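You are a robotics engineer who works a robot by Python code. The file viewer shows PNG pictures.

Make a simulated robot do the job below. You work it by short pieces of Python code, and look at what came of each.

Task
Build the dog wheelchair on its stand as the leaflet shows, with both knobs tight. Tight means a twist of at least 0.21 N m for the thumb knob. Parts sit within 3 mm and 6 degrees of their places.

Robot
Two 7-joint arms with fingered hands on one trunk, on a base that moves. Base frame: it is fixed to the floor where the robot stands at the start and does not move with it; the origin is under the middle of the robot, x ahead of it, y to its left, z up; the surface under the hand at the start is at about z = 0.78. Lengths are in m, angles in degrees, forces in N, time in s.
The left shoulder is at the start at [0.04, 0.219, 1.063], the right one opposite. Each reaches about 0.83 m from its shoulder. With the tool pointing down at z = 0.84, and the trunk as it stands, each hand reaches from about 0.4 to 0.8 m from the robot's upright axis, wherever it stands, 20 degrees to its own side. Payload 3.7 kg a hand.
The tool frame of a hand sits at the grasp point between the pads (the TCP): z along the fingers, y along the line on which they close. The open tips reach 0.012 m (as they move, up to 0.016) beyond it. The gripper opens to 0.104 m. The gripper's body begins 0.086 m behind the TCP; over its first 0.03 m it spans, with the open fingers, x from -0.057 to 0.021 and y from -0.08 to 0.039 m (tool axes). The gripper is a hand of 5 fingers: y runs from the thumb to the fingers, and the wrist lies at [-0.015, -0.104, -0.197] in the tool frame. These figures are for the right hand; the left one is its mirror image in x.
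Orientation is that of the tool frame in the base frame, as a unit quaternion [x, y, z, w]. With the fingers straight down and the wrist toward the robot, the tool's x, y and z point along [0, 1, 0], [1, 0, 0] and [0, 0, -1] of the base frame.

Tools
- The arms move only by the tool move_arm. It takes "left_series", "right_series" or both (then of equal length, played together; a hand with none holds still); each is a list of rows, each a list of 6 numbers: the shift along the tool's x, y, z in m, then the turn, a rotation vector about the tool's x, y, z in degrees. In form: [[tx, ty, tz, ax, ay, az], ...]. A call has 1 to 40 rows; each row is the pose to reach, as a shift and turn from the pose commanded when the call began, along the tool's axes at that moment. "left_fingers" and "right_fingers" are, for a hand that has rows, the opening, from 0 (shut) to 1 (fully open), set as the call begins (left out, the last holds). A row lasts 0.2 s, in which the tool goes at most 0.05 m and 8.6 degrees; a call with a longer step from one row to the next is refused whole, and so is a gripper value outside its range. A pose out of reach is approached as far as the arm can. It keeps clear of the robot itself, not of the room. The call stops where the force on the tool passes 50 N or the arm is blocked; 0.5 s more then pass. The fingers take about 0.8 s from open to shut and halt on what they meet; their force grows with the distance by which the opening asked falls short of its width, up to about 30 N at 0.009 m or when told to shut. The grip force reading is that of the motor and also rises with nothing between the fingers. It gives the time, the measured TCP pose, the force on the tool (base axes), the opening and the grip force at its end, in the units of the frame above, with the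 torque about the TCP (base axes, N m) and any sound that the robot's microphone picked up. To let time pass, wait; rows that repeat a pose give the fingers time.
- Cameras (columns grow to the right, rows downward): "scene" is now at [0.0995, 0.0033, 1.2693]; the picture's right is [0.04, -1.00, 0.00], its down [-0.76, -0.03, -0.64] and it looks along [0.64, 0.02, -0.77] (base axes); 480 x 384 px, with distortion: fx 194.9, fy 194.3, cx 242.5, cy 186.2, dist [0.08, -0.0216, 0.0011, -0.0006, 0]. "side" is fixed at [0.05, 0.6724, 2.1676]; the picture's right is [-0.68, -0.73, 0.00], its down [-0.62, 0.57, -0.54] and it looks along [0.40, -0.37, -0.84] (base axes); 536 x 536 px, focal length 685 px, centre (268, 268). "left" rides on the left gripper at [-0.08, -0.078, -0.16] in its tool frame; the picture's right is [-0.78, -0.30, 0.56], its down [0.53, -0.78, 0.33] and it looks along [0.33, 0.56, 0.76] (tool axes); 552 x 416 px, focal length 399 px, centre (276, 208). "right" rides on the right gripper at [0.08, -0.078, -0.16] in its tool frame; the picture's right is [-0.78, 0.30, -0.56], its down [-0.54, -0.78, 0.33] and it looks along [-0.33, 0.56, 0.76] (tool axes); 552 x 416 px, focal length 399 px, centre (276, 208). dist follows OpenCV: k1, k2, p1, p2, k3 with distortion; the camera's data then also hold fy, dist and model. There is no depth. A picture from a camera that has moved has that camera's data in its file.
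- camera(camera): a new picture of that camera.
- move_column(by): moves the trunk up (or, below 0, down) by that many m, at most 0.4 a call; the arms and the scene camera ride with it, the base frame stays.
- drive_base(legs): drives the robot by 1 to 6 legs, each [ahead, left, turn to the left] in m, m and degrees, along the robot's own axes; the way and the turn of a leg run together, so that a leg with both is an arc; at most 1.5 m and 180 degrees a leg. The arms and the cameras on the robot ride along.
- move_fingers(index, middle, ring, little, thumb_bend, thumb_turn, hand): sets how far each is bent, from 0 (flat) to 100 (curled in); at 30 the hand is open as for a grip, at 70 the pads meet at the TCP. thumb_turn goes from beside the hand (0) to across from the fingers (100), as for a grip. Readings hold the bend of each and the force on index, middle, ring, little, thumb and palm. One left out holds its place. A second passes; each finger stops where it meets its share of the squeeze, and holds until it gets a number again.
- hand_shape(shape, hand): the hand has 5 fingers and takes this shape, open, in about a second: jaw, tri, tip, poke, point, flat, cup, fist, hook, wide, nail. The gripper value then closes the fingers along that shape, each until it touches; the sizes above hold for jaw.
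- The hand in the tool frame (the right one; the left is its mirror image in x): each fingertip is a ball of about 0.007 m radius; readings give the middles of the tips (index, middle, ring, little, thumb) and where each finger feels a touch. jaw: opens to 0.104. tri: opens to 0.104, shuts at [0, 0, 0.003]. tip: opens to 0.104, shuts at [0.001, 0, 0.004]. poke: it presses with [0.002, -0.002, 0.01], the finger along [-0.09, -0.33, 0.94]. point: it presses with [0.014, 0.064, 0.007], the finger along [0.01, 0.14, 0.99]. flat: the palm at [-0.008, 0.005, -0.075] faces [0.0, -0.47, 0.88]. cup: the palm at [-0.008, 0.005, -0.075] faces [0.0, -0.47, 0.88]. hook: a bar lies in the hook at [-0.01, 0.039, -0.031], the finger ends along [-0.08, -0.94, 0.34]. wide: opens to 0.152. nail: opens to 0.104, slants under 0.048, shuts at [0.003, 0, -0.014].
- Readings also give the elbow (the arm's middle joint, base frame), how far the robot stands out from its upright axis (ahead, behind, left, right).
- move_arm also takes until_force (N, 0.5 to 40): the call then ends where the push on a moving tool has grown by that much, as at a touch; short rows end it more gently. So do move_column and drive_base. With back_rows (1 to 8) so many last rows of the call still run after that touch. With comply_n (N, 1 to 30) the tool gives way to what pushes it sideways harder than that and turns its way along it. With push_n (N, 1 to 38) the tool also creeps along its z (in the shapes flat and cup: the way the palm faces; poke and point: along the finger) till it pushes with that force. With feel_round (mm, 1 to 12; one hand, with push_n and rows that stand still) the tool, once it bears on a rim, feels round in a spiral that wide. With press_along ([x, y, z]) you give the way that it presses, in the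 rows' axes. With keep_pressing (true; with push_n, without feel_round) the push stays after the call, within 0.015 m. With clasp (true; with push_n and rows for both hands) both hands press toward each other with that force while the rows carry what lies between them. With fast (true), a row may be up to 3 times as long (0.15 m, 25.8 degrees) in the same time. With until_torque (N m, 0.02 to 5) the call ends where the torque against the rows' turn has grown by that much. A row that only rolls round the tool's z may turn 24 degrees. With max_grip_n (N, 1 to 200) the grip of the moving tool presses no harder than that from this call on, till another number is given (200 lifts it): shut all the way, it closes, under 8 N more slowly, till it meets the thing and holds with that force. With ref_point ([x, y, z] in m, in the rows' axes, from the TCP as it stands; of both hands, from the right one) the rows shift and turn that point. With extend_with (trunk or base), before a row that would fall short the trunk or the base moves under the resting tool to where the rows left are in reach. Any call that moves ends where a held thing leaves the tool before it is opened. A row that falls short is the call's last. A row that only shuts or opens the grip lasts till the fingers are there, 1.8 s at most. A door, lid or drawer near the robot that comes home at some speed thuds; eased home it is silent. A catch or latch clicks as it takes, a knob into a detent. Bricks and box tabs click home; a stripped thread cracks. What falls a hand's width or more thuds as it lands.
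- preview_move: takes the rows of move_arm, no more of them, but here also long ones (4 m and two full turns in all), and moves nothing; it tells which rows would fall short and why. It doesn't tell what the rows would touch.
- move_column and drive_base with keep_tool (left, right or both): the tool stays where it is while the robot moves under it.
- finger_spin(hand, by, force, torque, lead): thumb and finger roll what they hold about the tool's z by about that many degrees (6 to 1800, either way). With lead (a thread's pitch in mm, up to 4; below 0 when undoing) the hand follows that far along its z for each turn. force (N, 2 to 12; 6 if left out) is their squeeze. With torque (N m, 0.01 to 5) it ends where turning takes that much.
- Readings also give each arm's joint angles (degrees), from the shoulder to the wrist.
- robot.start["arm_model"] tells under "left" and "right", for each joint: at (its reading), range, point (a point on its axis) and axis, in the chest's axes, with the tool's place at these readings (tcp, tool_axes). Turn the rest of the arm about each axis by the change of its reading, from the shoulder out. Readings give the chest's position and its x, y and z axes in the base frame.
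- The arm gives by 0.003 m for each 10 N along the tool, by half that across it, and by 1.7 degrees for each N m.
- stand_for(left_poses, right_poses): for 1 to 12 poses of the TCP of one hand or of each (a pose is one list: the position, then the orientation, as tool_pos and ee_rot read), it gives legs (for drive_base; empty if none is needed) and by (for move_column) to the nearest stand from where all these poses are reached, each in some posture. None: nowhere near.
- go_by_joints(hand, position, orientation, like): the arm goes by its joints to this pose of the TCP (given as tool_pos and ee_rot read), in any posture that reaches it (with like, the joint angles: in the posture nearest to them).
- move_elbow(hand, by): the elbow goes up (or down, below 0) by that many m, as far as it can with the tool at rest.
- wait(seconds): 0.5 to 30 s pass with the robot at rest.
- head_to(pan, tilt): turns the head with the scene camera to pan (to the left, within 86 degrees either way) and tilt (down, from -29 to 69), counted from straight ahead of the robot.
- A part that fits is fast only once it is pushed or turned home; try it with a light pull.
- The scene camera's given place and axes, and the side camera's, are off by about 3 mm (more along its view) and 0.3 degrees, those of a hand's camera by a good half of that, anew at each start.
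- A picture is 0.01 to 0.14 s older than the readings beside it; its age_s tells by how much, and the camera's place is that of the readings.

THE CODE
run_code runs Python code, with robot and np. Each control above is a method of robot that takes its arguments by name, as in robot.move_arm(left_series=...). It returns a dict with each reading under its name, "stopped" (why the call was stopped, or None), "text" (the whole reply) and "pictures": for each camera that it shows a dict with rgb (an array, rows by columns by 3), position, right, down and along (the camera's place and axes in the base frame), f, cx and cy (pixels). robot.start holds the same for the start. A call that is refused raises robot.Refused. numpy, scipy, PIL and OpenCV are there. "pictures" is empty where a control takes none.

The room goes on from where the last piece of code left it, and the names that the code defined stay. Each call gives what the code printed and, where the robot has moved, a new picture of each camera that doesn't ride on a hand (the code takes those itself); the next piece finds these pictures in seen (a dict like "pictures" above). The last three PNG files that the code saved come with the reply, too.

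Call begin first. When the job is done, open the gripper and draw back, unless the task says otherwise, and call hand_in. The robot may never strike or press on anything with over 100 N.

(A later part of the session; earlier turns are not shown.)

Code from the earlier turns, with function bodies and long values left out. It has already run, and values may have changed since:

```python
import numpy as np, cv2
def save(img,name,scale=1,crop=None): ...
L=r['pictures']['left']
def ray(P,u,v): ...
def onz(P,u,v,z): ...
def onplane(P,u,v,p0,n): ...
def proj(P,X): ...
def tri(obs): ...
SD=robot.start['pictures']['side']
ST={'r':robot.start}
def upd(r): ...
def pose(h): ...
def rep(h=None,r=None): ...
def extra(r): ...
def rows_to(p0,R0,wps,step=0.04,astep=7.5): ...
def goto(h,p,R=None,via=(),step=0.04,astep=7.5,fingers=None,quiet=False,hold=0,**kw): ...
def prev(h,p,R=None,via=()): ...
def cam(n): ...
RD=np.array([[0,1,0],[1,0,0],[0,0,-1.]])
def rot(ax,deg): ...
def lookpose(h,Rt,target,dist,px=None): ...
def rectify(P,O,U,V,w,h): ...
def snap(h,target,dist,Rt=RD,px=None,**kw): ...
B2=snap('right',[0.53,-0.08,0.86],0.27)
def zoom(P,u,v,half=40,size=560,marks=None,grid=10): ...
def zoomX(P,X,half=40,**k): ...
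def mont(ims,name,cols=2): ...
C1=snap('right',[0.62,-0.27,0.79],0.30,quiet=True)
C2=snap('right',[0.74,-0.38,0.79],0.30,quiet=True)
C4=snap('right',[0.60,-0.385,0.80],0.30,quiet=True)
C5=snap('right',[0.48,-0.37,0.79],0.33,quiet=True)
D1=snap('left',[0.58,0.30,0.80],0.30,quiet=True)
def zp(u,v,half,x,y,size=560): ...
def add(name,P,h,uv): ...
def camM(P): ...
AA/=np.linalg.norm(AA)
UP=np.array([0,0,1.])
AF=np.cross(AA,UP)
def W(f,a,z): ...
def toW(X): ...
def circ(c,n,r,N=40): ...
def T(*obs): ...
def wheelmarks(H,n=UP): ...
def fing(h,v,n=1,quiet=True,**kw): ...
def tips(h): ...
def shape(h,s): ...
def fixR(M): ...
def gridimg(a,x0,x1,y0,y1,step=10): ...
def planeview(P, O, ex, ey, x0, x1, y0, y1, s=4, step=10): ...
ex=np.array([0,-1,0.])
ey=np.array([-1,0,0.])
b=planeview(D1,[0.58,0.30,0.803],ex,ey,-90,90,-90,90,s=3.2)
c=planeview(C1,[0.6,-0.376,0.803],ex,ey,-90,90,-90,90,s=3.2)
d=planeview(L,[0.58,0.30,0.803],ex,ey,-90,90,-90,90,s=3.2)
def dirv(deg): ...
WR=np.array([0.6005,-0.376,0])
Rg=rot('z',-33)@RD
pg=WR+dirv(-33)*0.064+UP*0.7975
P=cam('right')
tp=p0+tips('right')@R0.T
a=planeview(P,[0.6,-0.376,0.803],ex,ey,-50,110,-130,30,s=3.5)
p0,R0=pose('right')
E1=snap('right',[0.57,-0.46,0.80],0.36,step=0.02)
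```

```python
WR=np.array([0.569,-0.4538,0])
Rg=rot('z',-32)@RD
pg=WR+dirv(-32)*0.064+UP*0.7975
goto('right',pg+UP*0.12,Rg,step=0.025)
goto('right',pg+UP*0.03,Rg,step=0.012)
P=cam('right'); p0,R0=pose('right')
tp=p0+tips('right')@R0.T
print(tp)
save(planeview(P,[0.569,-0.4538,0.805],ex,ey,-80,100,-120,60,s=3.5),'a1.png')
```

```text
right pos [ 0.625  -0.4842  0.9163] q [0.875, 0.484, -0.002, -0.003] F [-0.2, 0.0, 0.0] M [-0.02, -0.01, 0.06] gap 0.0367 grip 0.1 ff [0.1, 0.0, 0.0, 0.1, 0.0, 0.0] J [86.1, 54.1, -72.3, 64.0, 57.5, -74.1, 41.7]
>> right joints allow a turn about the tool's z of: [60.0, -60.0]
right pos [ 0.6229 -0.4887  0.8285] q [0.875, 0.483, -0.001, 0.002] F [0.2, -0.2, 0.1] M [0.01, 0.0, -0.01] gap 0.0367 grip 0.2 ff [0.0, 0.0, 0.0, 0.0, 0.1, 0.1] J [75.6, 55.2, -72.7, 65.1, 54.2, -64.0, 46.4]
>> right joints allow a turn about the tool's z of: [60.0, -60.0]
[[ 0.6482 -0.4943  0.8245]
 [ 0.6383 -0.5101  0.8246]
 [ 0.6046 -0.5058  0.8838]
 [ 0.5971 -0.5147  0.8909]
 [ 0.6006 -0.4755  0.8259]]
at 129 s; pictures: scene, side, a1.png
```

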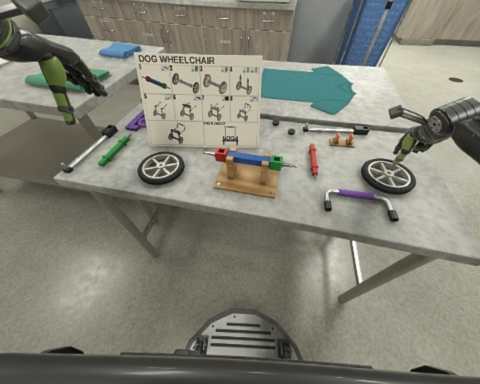

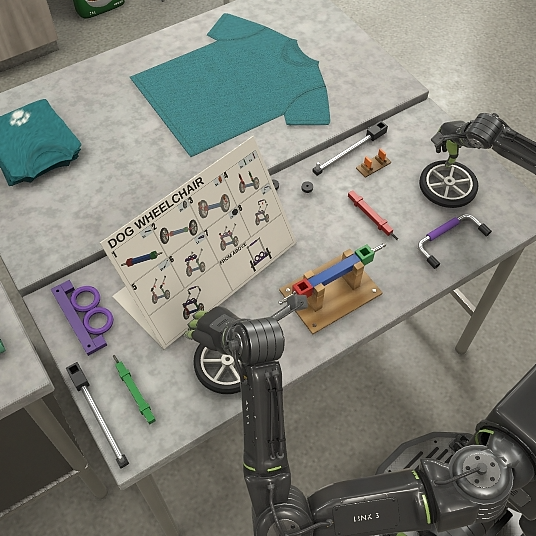

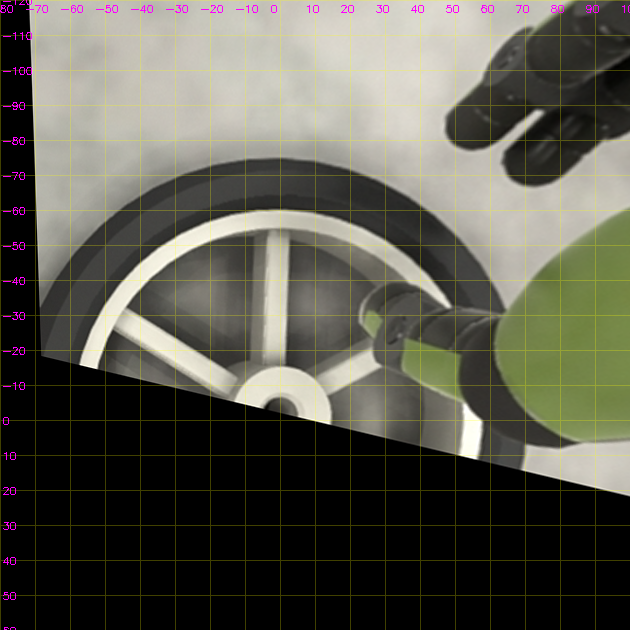

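```python
pg=pg+np.array([0.001,0,0])
goto('right',pg,Rg,step=0.005,until_force=4)
r=fing('right',0,n=1,quiet=False,max_grip_n=200)
print(tips('right'))
print([l for l in r['text'].split('\n') if 'touch' in l])
def shift(h,d,step=0.01,quiet=False,hold=0,**kw):
    p0,R0=pose(h); d=np.array(d,float); n=max(1,int(np.ceil(np.linalg.norm(d)/step-1e-9)))
    rows=[[float(x) for x in R0.T@d*i/n]+[0,0,0] for i in range(1,n+1)]; rows+=[rows[-1]]*hold
    r=upd(robot.move_arm(**{h+'_series':rows},**kw))
    if not quiet: rep(h); extra(r)
    return r
shift('right',[0,0,0.04],0.008,hold=3)
print(tips('right'))
P=cam('right'); save(P,'a1.png',2)
```

```text
right pos [ 0.624  -0.489   0.7972] q [0.873, 0.488, -0.002, 0.002] F [-0.5, -0.4, -1.2] M [-0.04, 0.0, -0.02] gap 0.0367 grip 0.0 ff [0.0, 0.1, 0.0, 0.0, 0.0, 0.1] J [72.4, 54.4, -72.8, 63.6, 53.4, -60.3, 46.9]
>> right joints allow a turn about the tool's z of: [60.0, -60.0]
right pos [ 0.6235 -0.4871  0.798 ] q [0.873, 0.488, 0.002, -0.001] F [-1.2, -0.2, -0.5] M [-0.01, -0.02, 0.05] gap 0.0151 grip 29.7 ff [13.8, 14.6, 0.0, 0.0, 28.4, 0.1] J [72.2, 54.4, -72.6, 63.5, 53.8, -60.2, 46.7]
>> right joints allow a turn about the tool's z of: [60.0, -60.0]
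[[ 0.0073  0.0152  0.0035]
 [-0.0095  0.0135  0.0034]
 [-0.0254 -0.0068 -0.0601]
 [-0.0356 -0.0068 -0.0661]
 [-0.0002 -0.0127  0.0018]]
['right_touch: [[0.008, 0.0112, 0.004], [-0.0074, 0.0101, 0.0027], -, -, [-0.0006, -0.0093, 0.002]]']
right pos [ 0.6236 -0.4882  0.8376] q [0.873, 0.488, 0.002, -0.001] F [-0.1, -0.2, -0.1] M [-0.07, -0.09, -0.02] gap 0.0142 grip 29.8 ff [13.4, 14.2, 0.0, 0.1, 27.5, 0.0] J [77.6, 55.5, -73.9, 65.2, 55.9, -64.5, 45.5]
>> right joints allow a turn about the tool's z of: [60.0, -60.0]
[[ 0.0088  0.0146  0.004 ]
 [-0.0076  0.0137  0.0034]
 [-0.0243 -0.0042 -0.0658]
 [-0.0364 -0.0058 -0.0715]
 [ 0.0004 -0.0134  0.0016]]
at 135 s; pictures: scene, side, a1.png
```

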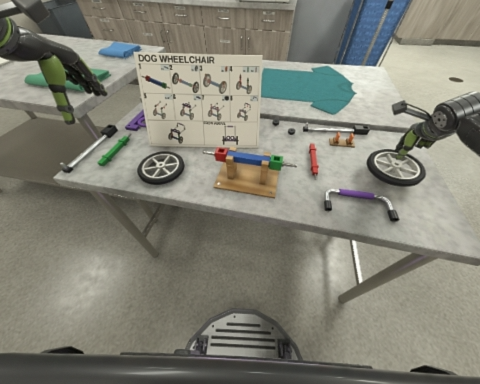

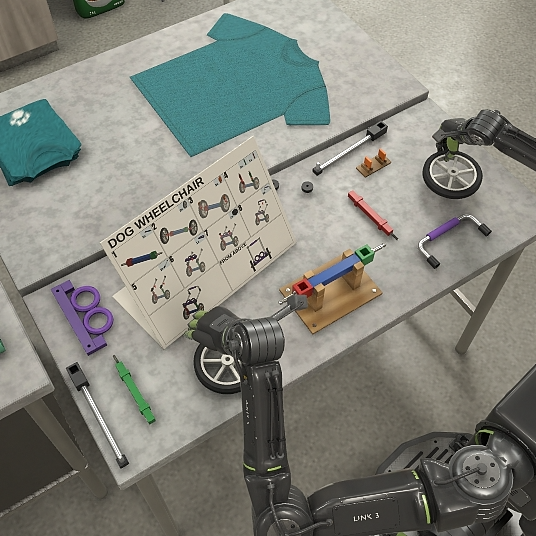

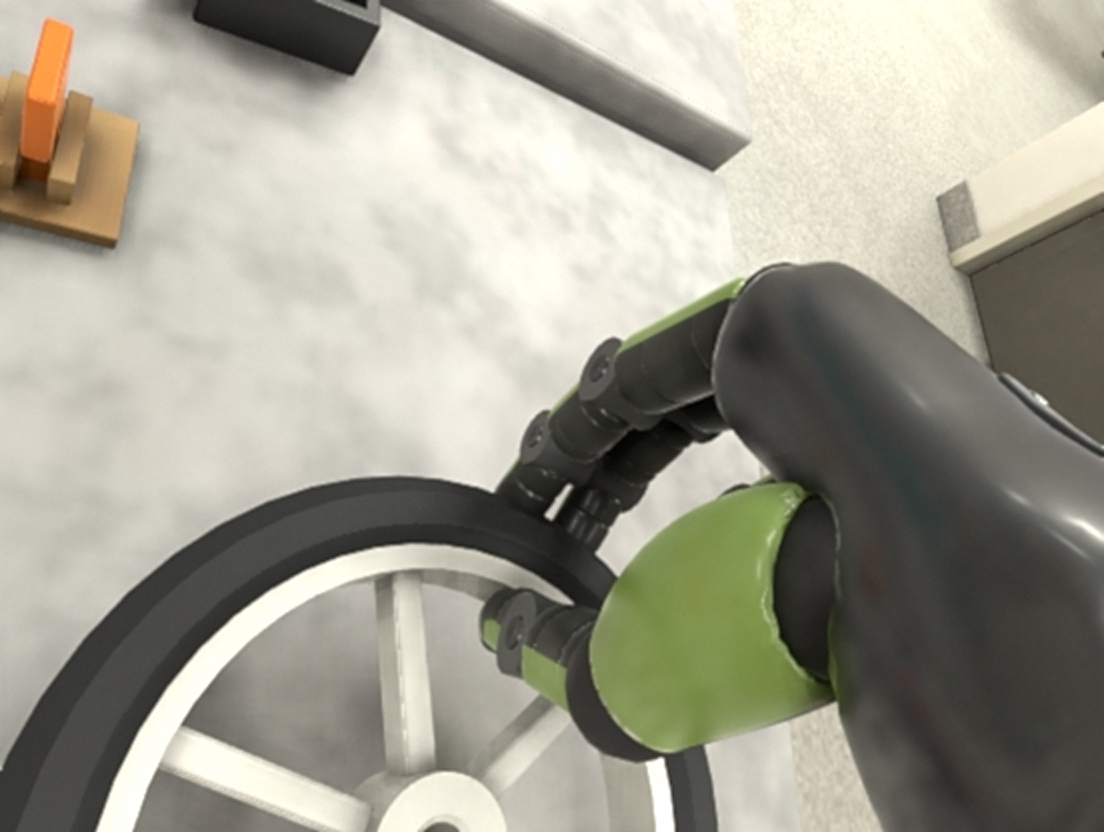

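```python
shift('right',[0,0,-0.032],0.008,quiet=True)
shift('right',[0,0,-0.012],0.002,until_force=2.5)
fing('right',0.36,n=2)
shift('right',[0,0,0.03],0.01,quiet=True)
Rg2=Rg@rot('y',-22)
goto('right',pg+UP*0.035,Rg2,step=0.01,astep=5)
P=cam('right')
save(planeview(P,[0.569,-0.4538,0.805],ex,ey,-80,100,-120,60,s=3.5),'a1.png')
```

```text
right pos [ 0.6243 -0.4867  0.7968] q [0.873, 0.488, 0.001, -0.002] F [0.4, 0.3, -1.0] M [0.01, -0.02, 0.01] gap 0.0142 grip 30.1 ff [13.5, 14.2, 0.0, 0.0, 27.8, 0.0] J [73.1, 54.5, -73.9, 63.3, 54.5, -60.1, 46.9]
STOPPED stopped in row 6 (right hand): the force on the tool changed by as much as was asked; the commanded pose now lies on the row's line, as far along as the tool got
>> right joints allow a turn about the tool's z of: [60.0, -60.0] | stopped in row 6 (right hand): the force on the tool changed by as much as was asked; the commanded pose now lies on the row's line, as far along as the tool got
right pos [ 0.6234 -0.4886  0.8338] q [0.859, 0.475, -0.166, 0.095] F [0.2, 0.1, 0.5] M [-0.01, 0.02, -0.03] gap 0.04 grip 0.0 ff [0.0, 0.1, 0.0, 0.1, 0.1, 0.1] J [80.7, 45.1, -80.2, 59.1, 41.5, -77.3, 43.2]
>> right joints allow a turn about the tool's z of: [50.0, -60.0]
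at 142 s; pictures: scene, side, a1.png
```

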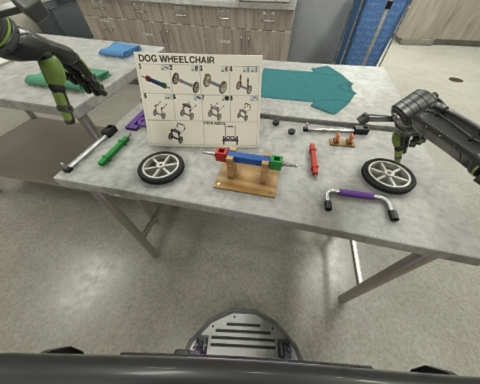

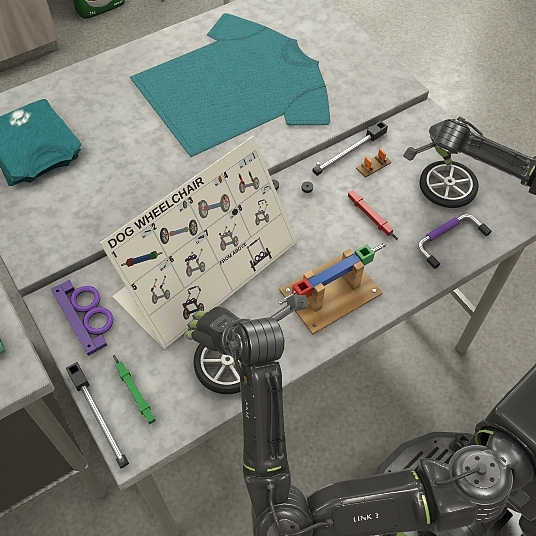

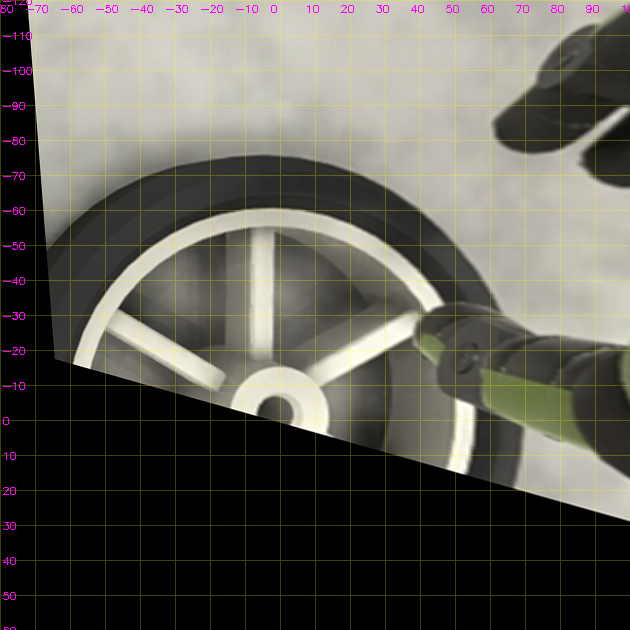

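```python
fing('right',0.33)
goto('right',pg+UP*0.0005,Rg2,step=0.005,until_force=4)
r=fing('right',0,n=1,quiet=False)
print([l for l in r['text'].split('\n') if 'touch' in l])
shift('right',[0,0,0.06],0.008,hold=3)
print(tips('right'))
P=cam('right'); save(P,'a1.png',2)
```

```text
right pos [ 0.6252 -0.488   0.7974] q [0.859, 0.475, -0.167, 0.094] F [0.0, 0.5, 0.0] M [0.0, 0.0, 0.02] gap 0.0329 grip 0.0 ff [0.0, 0.1, 0.0, 0.1, 0.1, 0.0] J [77.0, 43.8, -80.3, 56.8, 40.2, -73.7, 45.1]
>> right joints allow a turn about the tool's z of: [50.0, -60.0]
right pos [ 0.6252 -0.4881  0.7976] q [0.859, 0.475, -0.166, 0.095] F [-0.1, 0.0, -0.1] M [-0.01, -0.03, 0.01] gap 0.012 grip 30.5 ff [15.8, 12.6, 0.0, 0.1, 28.3, 0.1] J [77.0, 43.9, -80.3, 56.9, 40.1, -73.7, 45.2]
>> right joints allow a turn about the tool's z of: [50.0, -60.0]
['right_touch: [[0.011, 0.0087, 0.0042], [-0.01, 0.009, 0.0045], -, -, [0.0002, -0.0107, 0.0024]]']
right pos [ 0.6259 -0.4885  0.8564] q [0.858, 0.476, -0.168, 0.092] F [0.2, -0.4, -1.8] M [-0.05, -0.07, 0.0] gap 0.0099 grip 30.1 ff [12.8, 16.4, 0.0, 0.1, 27.6, 0.0] J [83.0, 44.8, -79.7, 58.2, 42.6, -79.2, 40.8]
>> right joints allow a turn about the tool's z of: [50.0, -60.0]
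[[ 0.0125  0.011   0.0025]
 [-0.0055  0.013   0.0029]
 [-0.0259 -0.0041 -0.066 ]
 [-0.0367 -0.0053 -0.0709]
 [ 0.0019 -0.0162  0.0032]]
at 149 s; pictures: scene, side, a1.png
```

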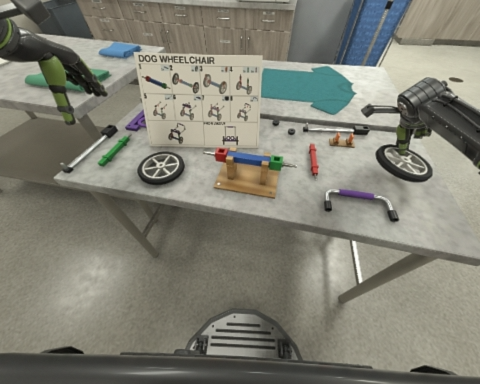

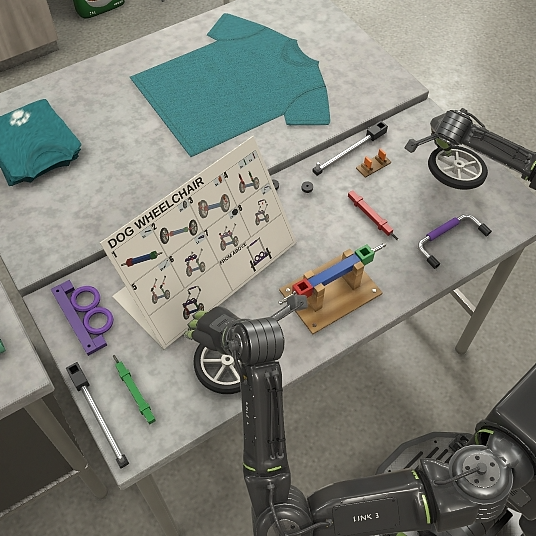

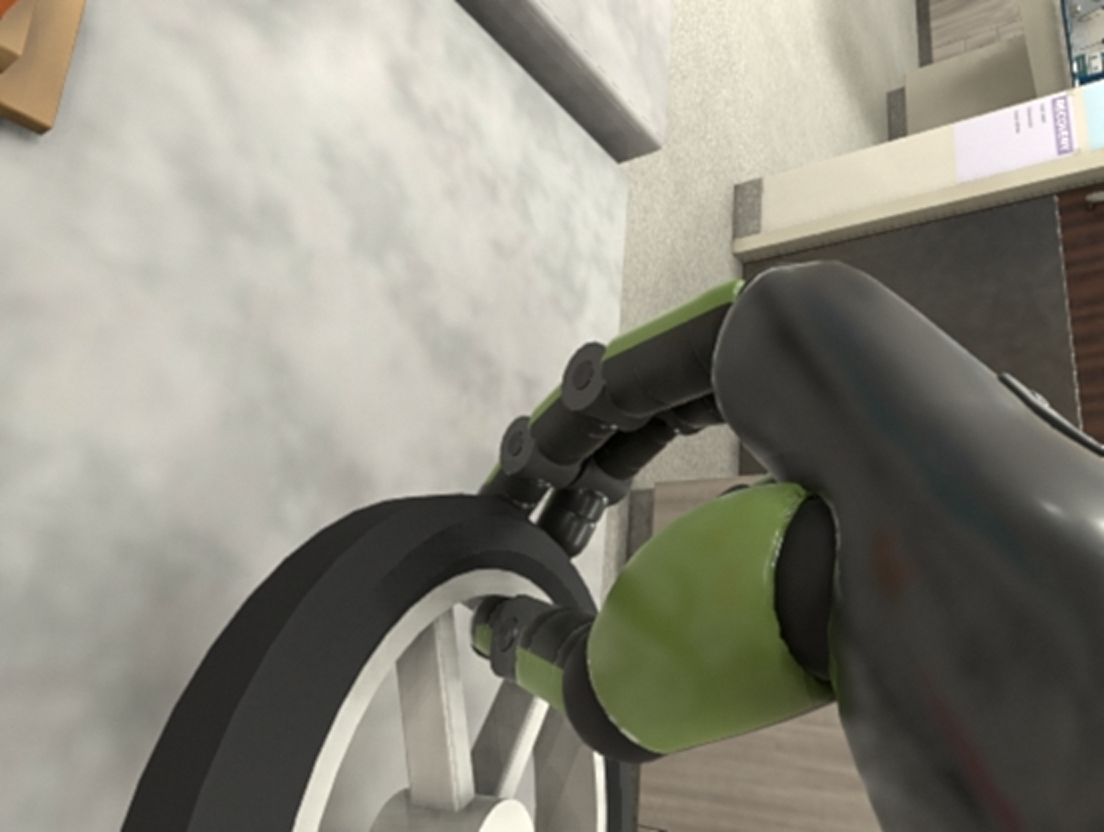

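```python
shift('right',[0,0,-0.057],0.004,until_force=5)
P=cam('right'); save(P,'a1.png',2)
```

```text
right pos [ 0.6253 -0.487   0.8024] q [0.858, 0.475, -0.17, 0.092] F [0.0, 0.9, 0.7] M [-0.14, -0.04, 0.03] gap 0.0099 grip 29.9 ff [13.2, 18.0, 0.0, 0.0, 29.0, 0.0] J [77.3, 43.5, -79.8, 56.2, 40.3, -74.3, 44.1]
>> right joints allow a turn about the tool's z of: [50.0, -60.0]
at 152 s; pictures: scene, side, a1.png
```

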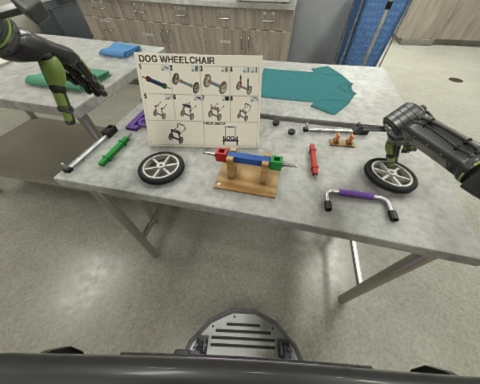

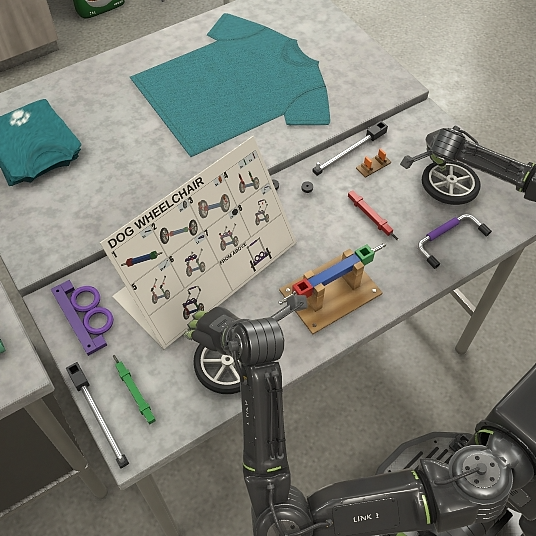

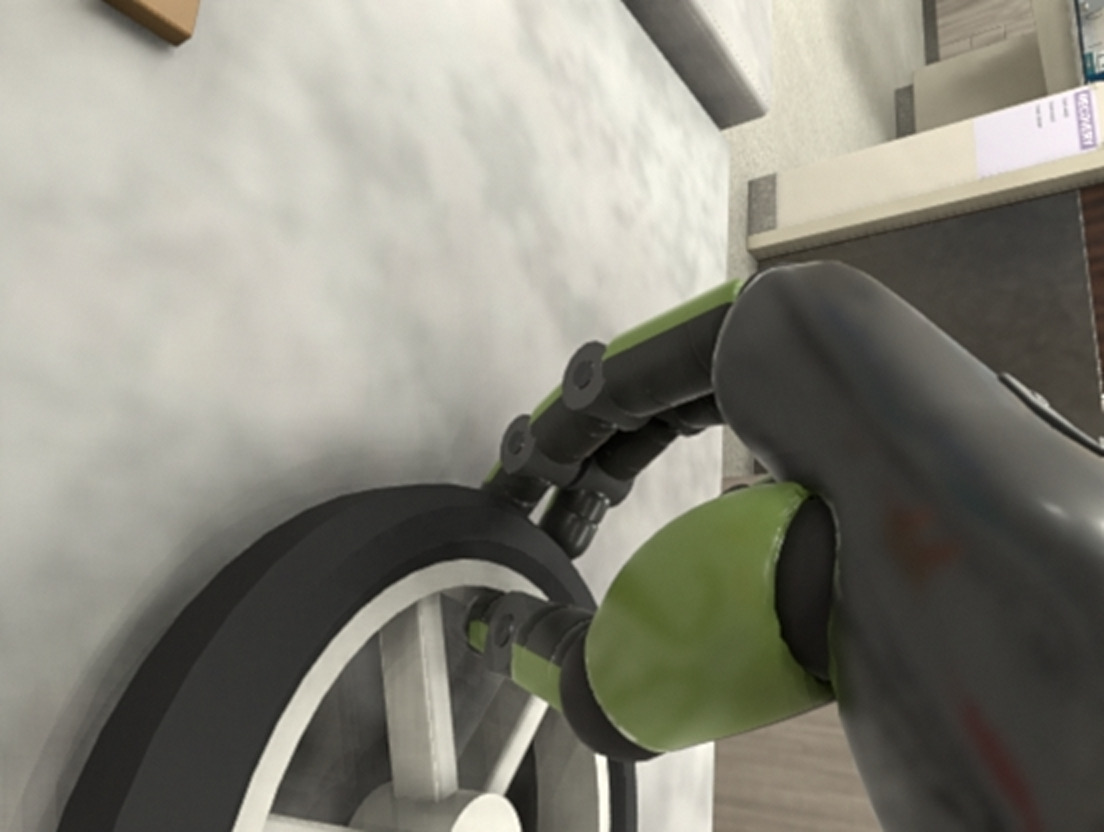

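```python
shift('right',[0,0,-0.003],0.002,until_force=5,quiet=True)
fing('right',0.34,n=2,quiet=False)
shift('right',[0,0,0.10],0.01,quiet=True)
shape('right','tip'); fing('right',0.36)
Rg=rot('z',28)@RD
goto('right',WR-dirv(28)*0.064+UP*0.90,Rg,step=0.025)
P=cam('right')
save(planeview(P,[0.569,-0.4538,0.805],ex,ey,-100,100,-100,130,s=3.5),'a1.png');save(P,'a2.png',2)
```

```text
right pos [ 0.6246 -0.4892  0.7973] q [0.858, 0.476, -0.169, 0.09] F [-0.5, 0.1, 0.2] M [0.02, 0.0, 0.02] gap 0.035 grip 0.1 ff [0.0, 0.0, 0.0, 0.0, 0.0, 0.1] J [76.9, 43.5, -79.7, 56.0, 40.4, -73.8, 44.2]
>> right joints allow a turn about the tool's z of: [50.0, -60.0]
right pos [ 0.511  -0.4848  0.8987] q [0.516, 0.857, 0.003, 0.004] F [0.3, 0.1, 1.0] M [0.01, -0.02, -0.02] gap 0.0373 grip 0.0 ff [0.0, 0.0, 0.0, 0.0, 0.0, 0.0] J [75.6, 75.6, -64.2, 76.0, 102.2, -67.6, -31.0]
>> right joints allow a turn about the tool's z of: [190.0, -60.0]
at 162 s; pictures: scene, side, a1.png, a2.png
```

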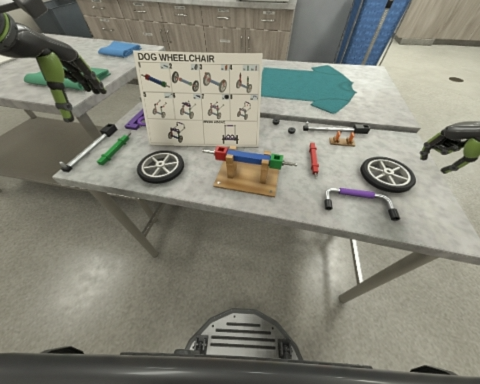

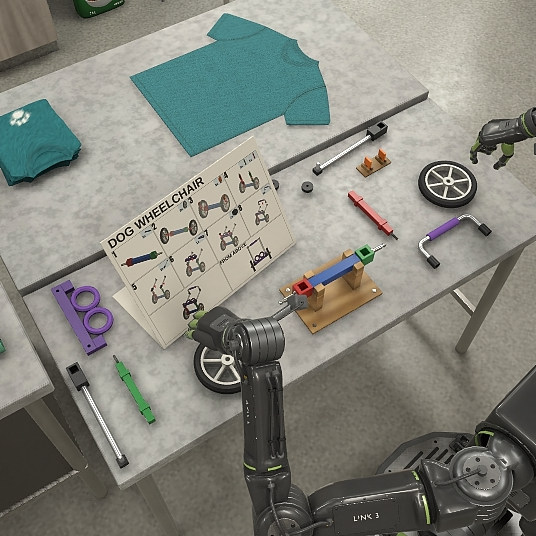

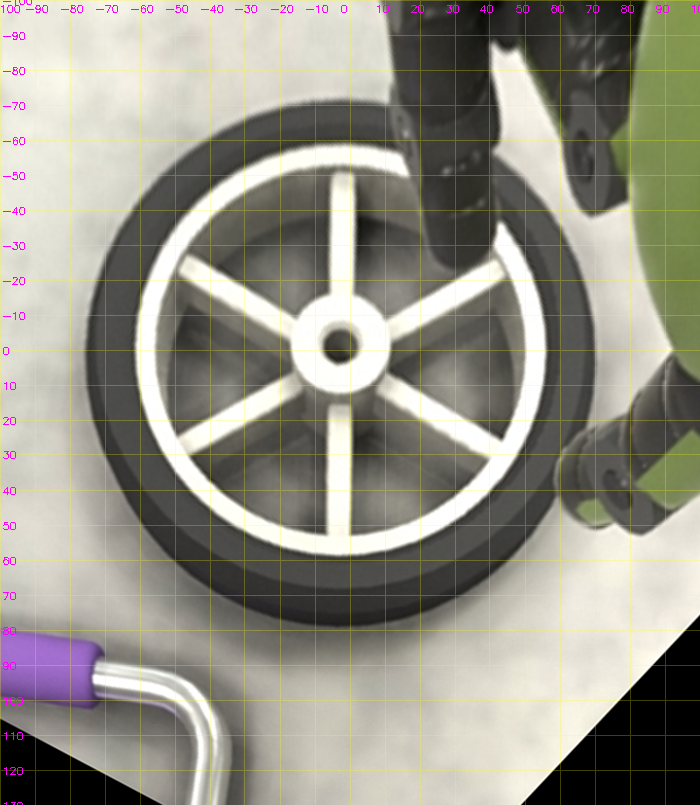

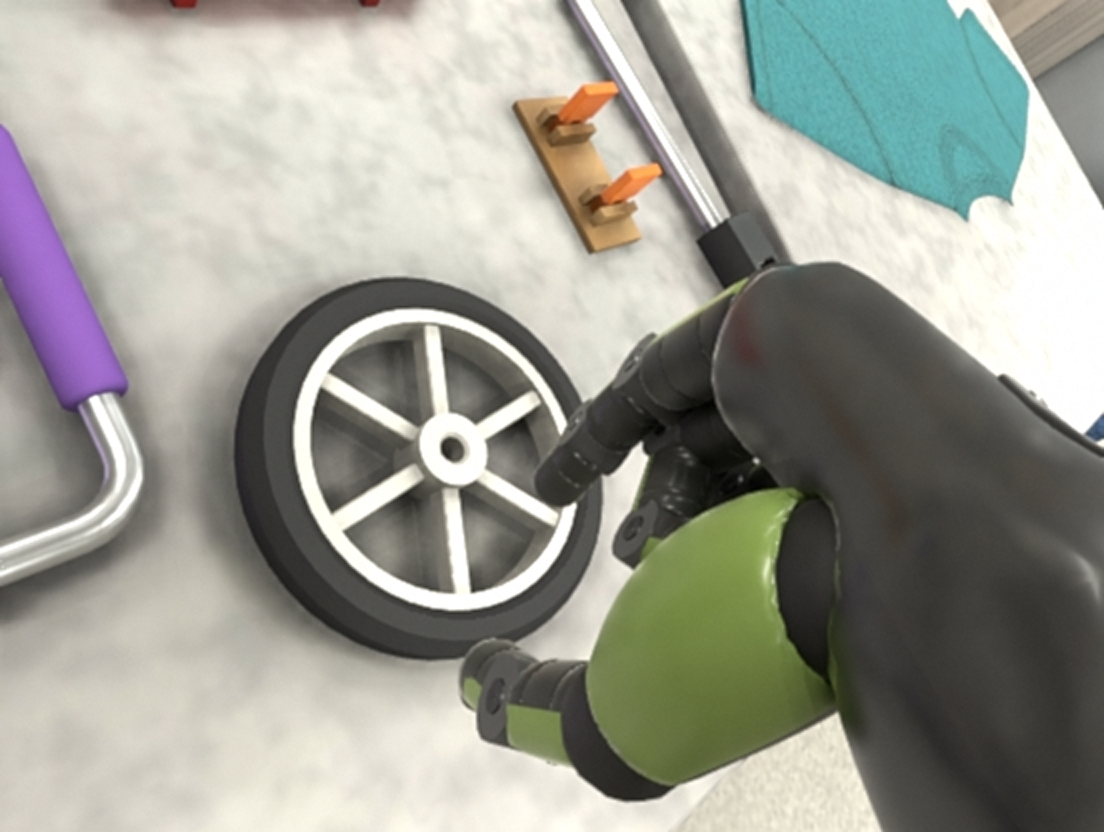

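```python
WR=np.array([0.569,-0.451,0]); Rg=rot('z',29)@RD
pg=WR-dirv(29)*0.0635+UP*0.7965
fing('right',0.32)
goto('right',pg+UP*0.03,Rg,step=0.015,quiet=True)
goto('right',pg,Rg,step=0.005,until_force=4)
r=fing('right',0,n=1,quiet=False)
def touch(h): print([l for l in ST['r']['text'].split('\n') if l.startswith(h+'_touch')], np.round(tips(h)*1000,1).tolist())
touch('right'); Pa=cam('right')
shift('right',[0,0,0.03],0.008,hold=3)
touch('right')
P=cam('right'); mont([Pa['rgb'],P['rgb']],'a1.png')
```

```text
right pos [ 0.5121 -0.4819  0.7971] q [0.508, 0.861, -0.002, 0.0] F [0.6, 0.7, -0.1] M [-0.02, 0.04, 0.01] gap 0.0346 grip 0.0 ff [0.1, 0.0, 0.0, 0.1, 0.1, 0.0] J [66.5, 74.7, -70.9, 74.6, 106.7, -53.8, -37.9]
>> right joints allow a turn about the tool's z of: [190.0, -60.0]
right pos [ 0.5121 -0.4821  0.7973] q [0.508, 0.861, -0.002, 0.0] F [0.1, -0.2, -0.2] M [0.04, -0.03, -0.03] gap 0.0154 grip 29.9 ff [28.3, 0.1, 0.0, 0.0, 29.0, 0.0] J [66.5, 74.7, -70.9, 74.6, 106.7, -53.8, -38.0]
>> right joints allow a turn about the tool's z of: [190.0, -60.0]
['right_touch: [[0.0, 0.0139, 0.0036], -, -, -, [0.0001, -0.0055, 0.0024]]'] [[0.6, 18.2, 3.4], [-8.3, -3.5, -52.8], [-24.4, -6.5, -61.7], [-36.3, -8.4, -66.9], [-0.3, -10.5, 2.3]]
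right pos [ 0.5116 -0.4836  0.8279] q [0.503, 0.864, 0.002, -0.001] F [0.4, -1.1, -1.0] M [-0.06, 0.08, -0.02] gap 0.0147 grip 30.0 ff [28.6, 0.0, 0.0, 0.1, 28.5, 0.0] J [69.3, 75.4, -69.0, 75.2, 106.0, -58.3, -36.7]
>> right joints allow a turn about the tool's z of: [190.0, -60.0]
['right_touch: [[0.0003, 0.0157, 0.004], -, -, -, [0.0014, -0.0052, 0.0033]]'] [[0.3, 19.3, 3.5], [-7.4, -2.5, -58.1], [-25.6, -4.6, -65.7], [-37.3, -4.9, -69.5], [0.5, -8.8, 1.8]]
at 170 s; pictures: scene, side, a1.png
```

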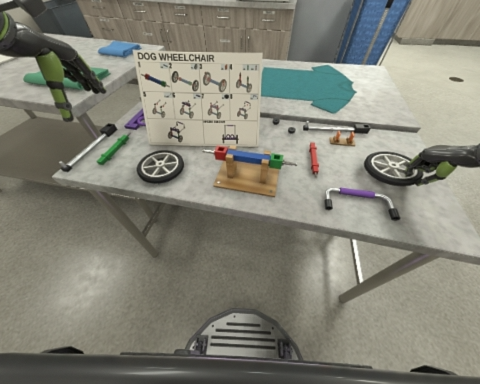

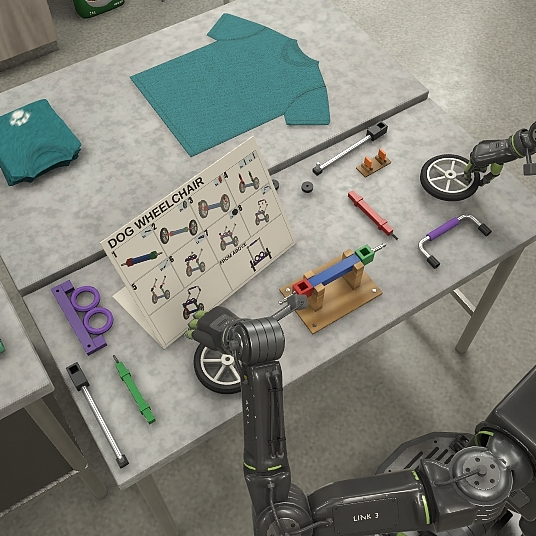

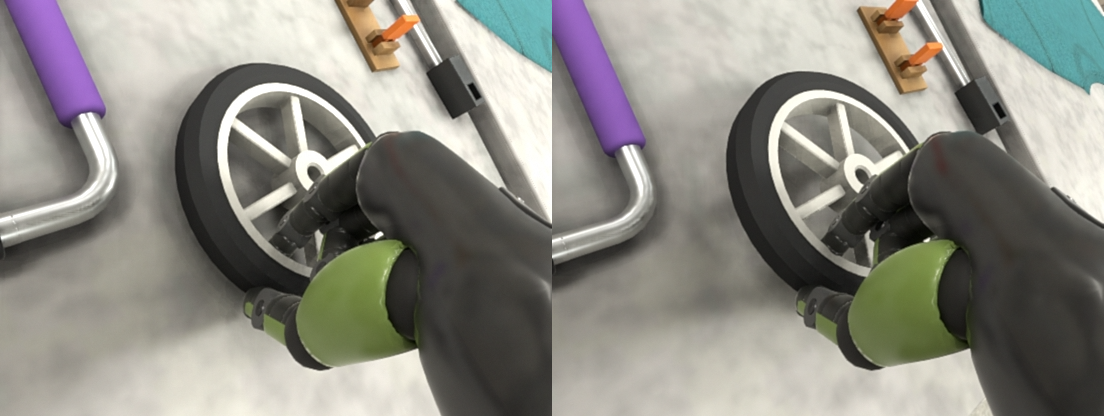

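```python
def frame(y,z):
    z=np.array(z,float)/np.linalg.norm(z); y=np.array(y,float); y=y-z*(y@z); y/=np.linalg.norm(y); return np.stack([np.cross(y,z),y,z],1)
th=np.radians(55)
Rm=frame(np.cos(th)*AF-np.sin(th)*UP,AA)
pm=W(0,-0.215,0.92)-Rm@np.array([0,0.068,0.004])
print(pm)
shift('right',[0,0,0.12],0.02,quiet=True)
prev('right',pm,Rm)
```

```text
[ 0.4755 -0.2076  0.9757]
every row is in reach
right fingertips at the last pose, as now bent (base frame): [[0.489, -0.206, 0.961], [0.459, -0.263, 0.973], [0.442, -0.268, 0.965], [0.432, -0.27, 0.959], [0.474, -0.205, 0.985]]
at 171 s; pictures: scene, side
```

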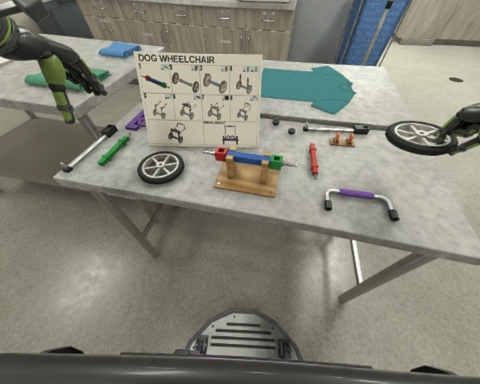

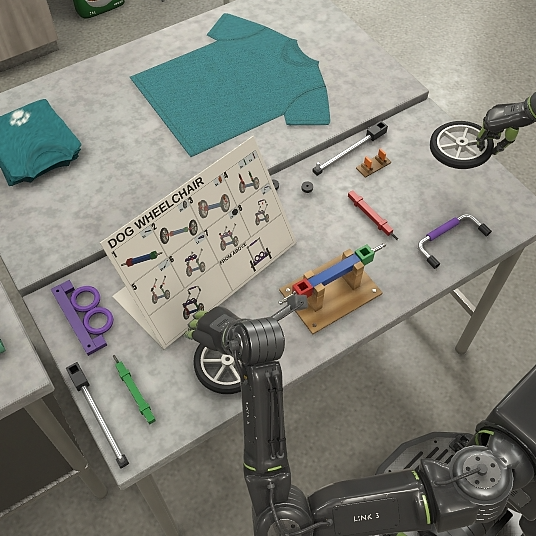

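```python
goto('right',pm+UP*0.02,Rm,step=0.02,astep=4.5)
touch('right')
pm=W(0,-0.19,0.872)-Rm@np.array([0,0.068,0.004])
goto('right',pm,Rm,step=0.01)
Rl=rot('z',-45)@rot('x',-20)@RD
p=lookpose('left',Rl,W(0,-0.165,0.87),0.34,px=(400,200)); print(p)
goto('left',p,Rl,step=0.03)
PL=cam('left'); PR=cam('right')
save(PL,'a1.png',2); save(PR,'a2.png',2)
```

```text
right pos [ 0.4763 -0.2086  0.9964] q [0.69, 0.15, 0.273, -0.654] F [0.0, 0.4, -0.8] M [0.01, 0.07, 0.01] gap 0.015 grip 30.2 ff [27.9, 0.0, 0.1, 0.0, 26.7, 0.1] J [73.0, 80.0, -68.9, 113.0, 121.2, -41.3, 101.3]
>> right joints allow a turn about the tool's z of: [110.0, -30.0]
['right_touch: [[0.0004, 0.0139, 0.0026], -, -, -, [-0.0009, -0.0056, 0.0021]]'] [[-0.3, 17.7, 2.7], [-7.4, -2.5, -58.1], [-25.6, -4.6, -65.7], [-37.3, -4.9, -69.5], [-1.2, -10.5, 2.7]]
right pos [ 0.4825 -0.1819  0.9271] q [0.693, 0.151, 0.271, -0.651] F [0.7, 0.0, -1.3] M [0.0, 0.03, 0.0] gap 0.0149 grip 29.8 ff [27.3, 0.1, 0.0, 0.0, 26.3, 0.1] J [65.8, 76.1, -73.1, 113.7, 114.9, -31.7, 100.0]
>> right joints allow a turn about the tool's z of: [120.0, -30.0]
[ 0.5376 -0.0374  0.9848]
left pos [ 0.5373 -0.0372  0.9838] q [0.91, 0.376, -0.16, 0.066] F [-0.1, 0.4, -1.0] M [0.01, 0.01, 0.02] gap 0.1037 grip 0.1 ff [0.0, 0.0, 0.1, 0.0, 0.0, 0.0] J [77.0, 12.4, -45.9, 76.1, 75.9, -85.1, 15.3]
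>> left joints allow a turn about the tool's z of: [60.0, -120.0]
at 183 s; pictures: scene, side, a1.png, a2.png
```

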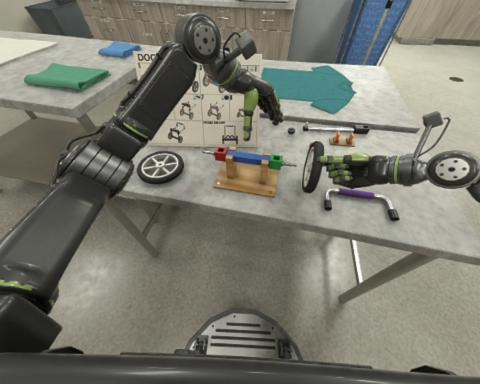

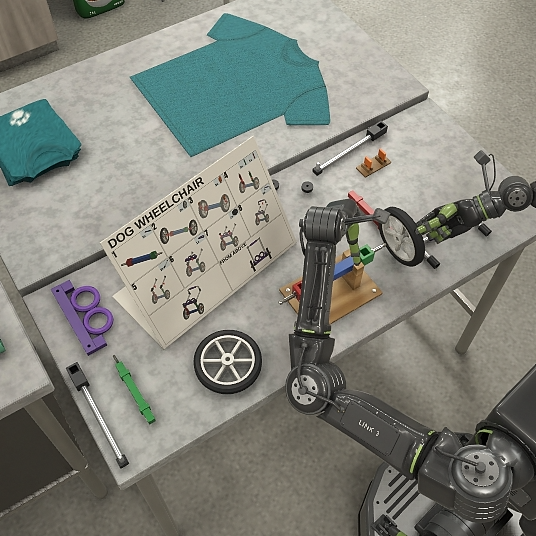

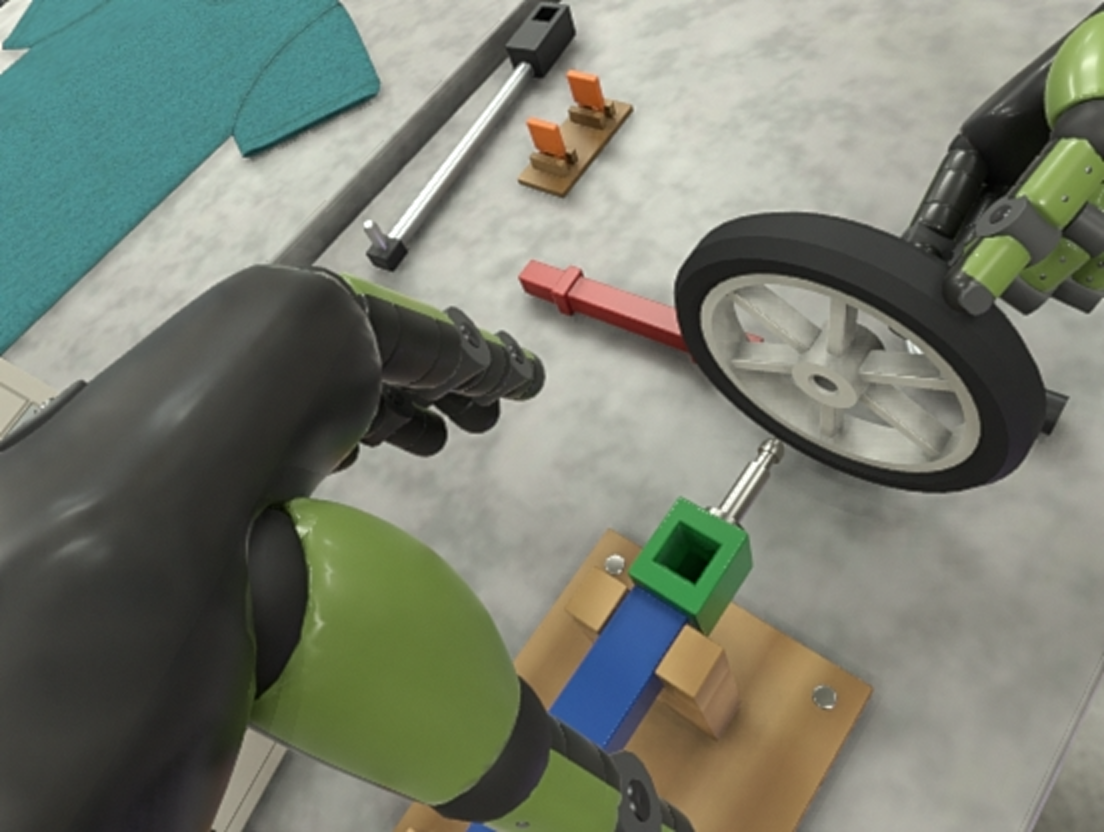

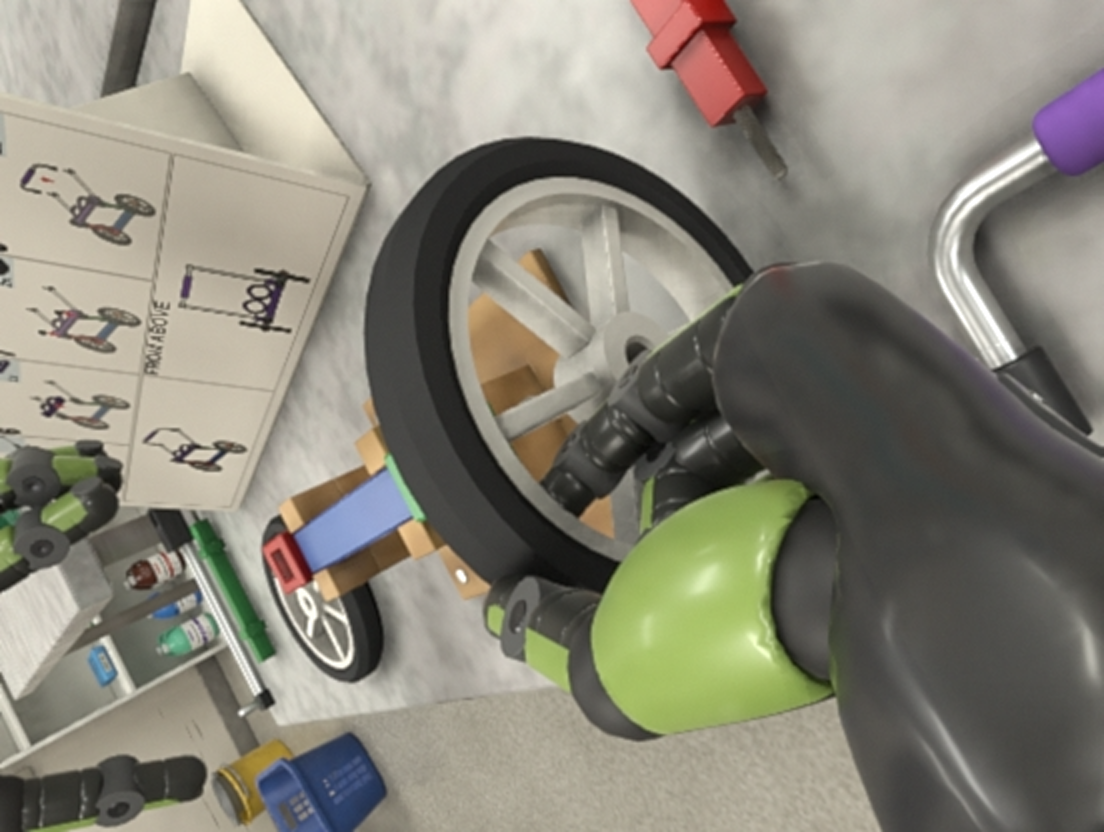

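```python
from scipy.optimize import least_squares
from scipy.ndimage import map_coordinates, gaussian_filter
def gray(P): return gaussian_filter(P['rgb'].astype(float).mean(2),0.6)
def edgefit(model,x0,iters=(12,6,3,2),thr=8,prior=None,verbose=True):
    # model(x) -> list of (P, img, pts, pts_out, polarity); edge: img goes by polarity from pts toward pts_out
    x=np.array(x0,float)
    for k in iters:
        data=[]
        for P,img,X,Xo,pol in model(x):
            q=proj(P,X); t=np.gradient(q,axis=0); n=np.stack([t[:,1],-t[:,0]],1); n/=np.linalg.norm(n,axis=1)[:,None]+1e-12
            sg=np.sign(np.sum((proj(P,Xo)-q)*n,1)); n*=sg[:,None]
            s=np.arange(-k-1,k+1.01,0.25); pts=q[:,None]+s[None,:,None]*n[:,None]
            prof=map_coordinates(img,[pts[...,1],pts[...,0]],order=1,mode='nearest')
            g=(prof[:,8:]-prof[:,:-8])/2; sc=s[4:-4]
            g=np.abs(g) if pol==0 else g*pol
            j=(g*(1-0.3*(sc/k)**2)).argmax(1); gm=g[np.arange(len(g)),j]
            ok=(gm>thr)&(j>0)&(j<len(sc)-1)&(q[:,0]>2)&(q[:,1]>2)&(q[:,0]<img.shape[1]-3)&(q[:,1]<img.shape[0]-3)
            data.append((q+sc[j][:,None]*n,n,ok))
        def res(x):
            o=[np.sum((proj(m[0],m[2])-d[0])*d[1],1)[d[2]] for m,d in zip(model(x),data)]
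            if prior is not None: o.append(prior(x))
            return np.concatenate(o)
        sol=least_squares(res,x,loss='cauchy',f_scale=max(0.5,k/5),x_scale=1e-3); x=sol.x
    if verbose: print('fit n',[int(d[2].sum()) for d in data],'med res',np.median(np.abs(sol.fun)).round(2))
    return x
def wheelfit(views,c0,n0,r=0.0587,h=0.011,free=False):
    n0=np.array(n0,float); e1=np.cross(n0,[0.3,0.5,0.8]); e1/=np.linalg.norm(e1); e2=np.cross(n0,e1); gs=[gray(P) for P in views]
    def unpack(x):
        n=n0+x[3]*e1+x[4]*e2; return np.array(c0)+x[:3],n/np.linalg.norm(n)
    def model(x):
        c,n=unpack(x); o=[]
        for P,g in zip(views,gs):
            s=np.sign((P['position']-np.array(c0))@n0)
            o.append((P,g,circ(c+s*n*(h+x[6]),n,r+x[5],120),circ(c+s*n*(h+x[6]),n,r+0.003,120),-1))
        return o
    w=1e2 if free else 1e5
    x=edgefit(model,np.zeros(7),thr=15,prior=lambda x:np.array([x[5]*w,x[6]*w]))
    if free: print('r,h',r+x[5],h+x[6])
    return unpack(x)
print('flat wheel',wheelfit([C1,C2,C4,C5],[0.6,-0.376,0.794],UP,free=True))
p0,R0=pose('right'); c0=p0+R0@np.array([0,0.068,0.004])
for vs in ([PL],[PR],[PL,PR]):
    c,n=wheelfit(vs,c0,AA); print(toW(c),np.degrees([n@AF,n@UP]))
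c,n=wheelfit([PL,PR],c0,AA,free=True); print(toW(c),np.degrees([n@AF,n@UP]))
ZA=0.865
def sq(c,e1,e2,h1,h2=None):
    h2=h2 or h1; return np.array([c+e1*a*h1+e2*b*h2 for a,b in ((1,1),(1,-1),(-1,-1),(-1,1),(1,1))])
def axlemarks():
    m=[]
    for s in (1,-1):
        m+=[sq(W(0,s*0.086,0.883),AF,AA,0.0092),circ(W(0,s*0.135,ZA),AA,0.005),circ(W(0,s*0.1415,ZA),AA,0.005),circ(W(0,s*0.108,ZA),AA,0.005),W(0,s*0.149,ZA)]
    return m
def wm(c,n): return [circ(c+n*0.011,n,0.0587),circ(c-n*0.011,n,0.0587),circ(c+n*0.013,n,0.014),circ(c+n*0.013,n,0.0055),circ(c-n*0.013,n,0.014),circ(c-n*0.013,n,0.0055)]
mont([zoom(PL,420,185,90,marks=wm(c,n)),zoom(PR,290,180,110,marks=wm(c,n)),zoom(PL,365,255,55,marks=axlemarks()),zoom(B2,190,190,55,marks=axlemarks())],'a1.png')
```

```text
fit n [87, 36, 121, 121] med res 0.23
r,h 0.05927402296580974 0.011000000094977655
flat wheel (array([ 0.6014, -0.3761,  0.7912]), array([-0.0034,  0.0038,  1.    ]))
fit n [121] med res 0.03
[-0.0054 -0.1851  0.8763] [ 0.0552 -0.1235]
fit n [74] med res 0.01
[-0.0039 -0.1922  0.8712] [ 0.2346 -0.3064]
fit n [121, 74] med res 0.24
[-0.0036 -0.1895  0.8683] [0.0872 0.0883]
fit n [121, 74] med res 0.23
r,h 0.05943425230932093 0.012711859699906146
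[-0.0042 -0.19    0.8705] [-0.0024  0.1852]
at 183 s; pictures: a1.png
```

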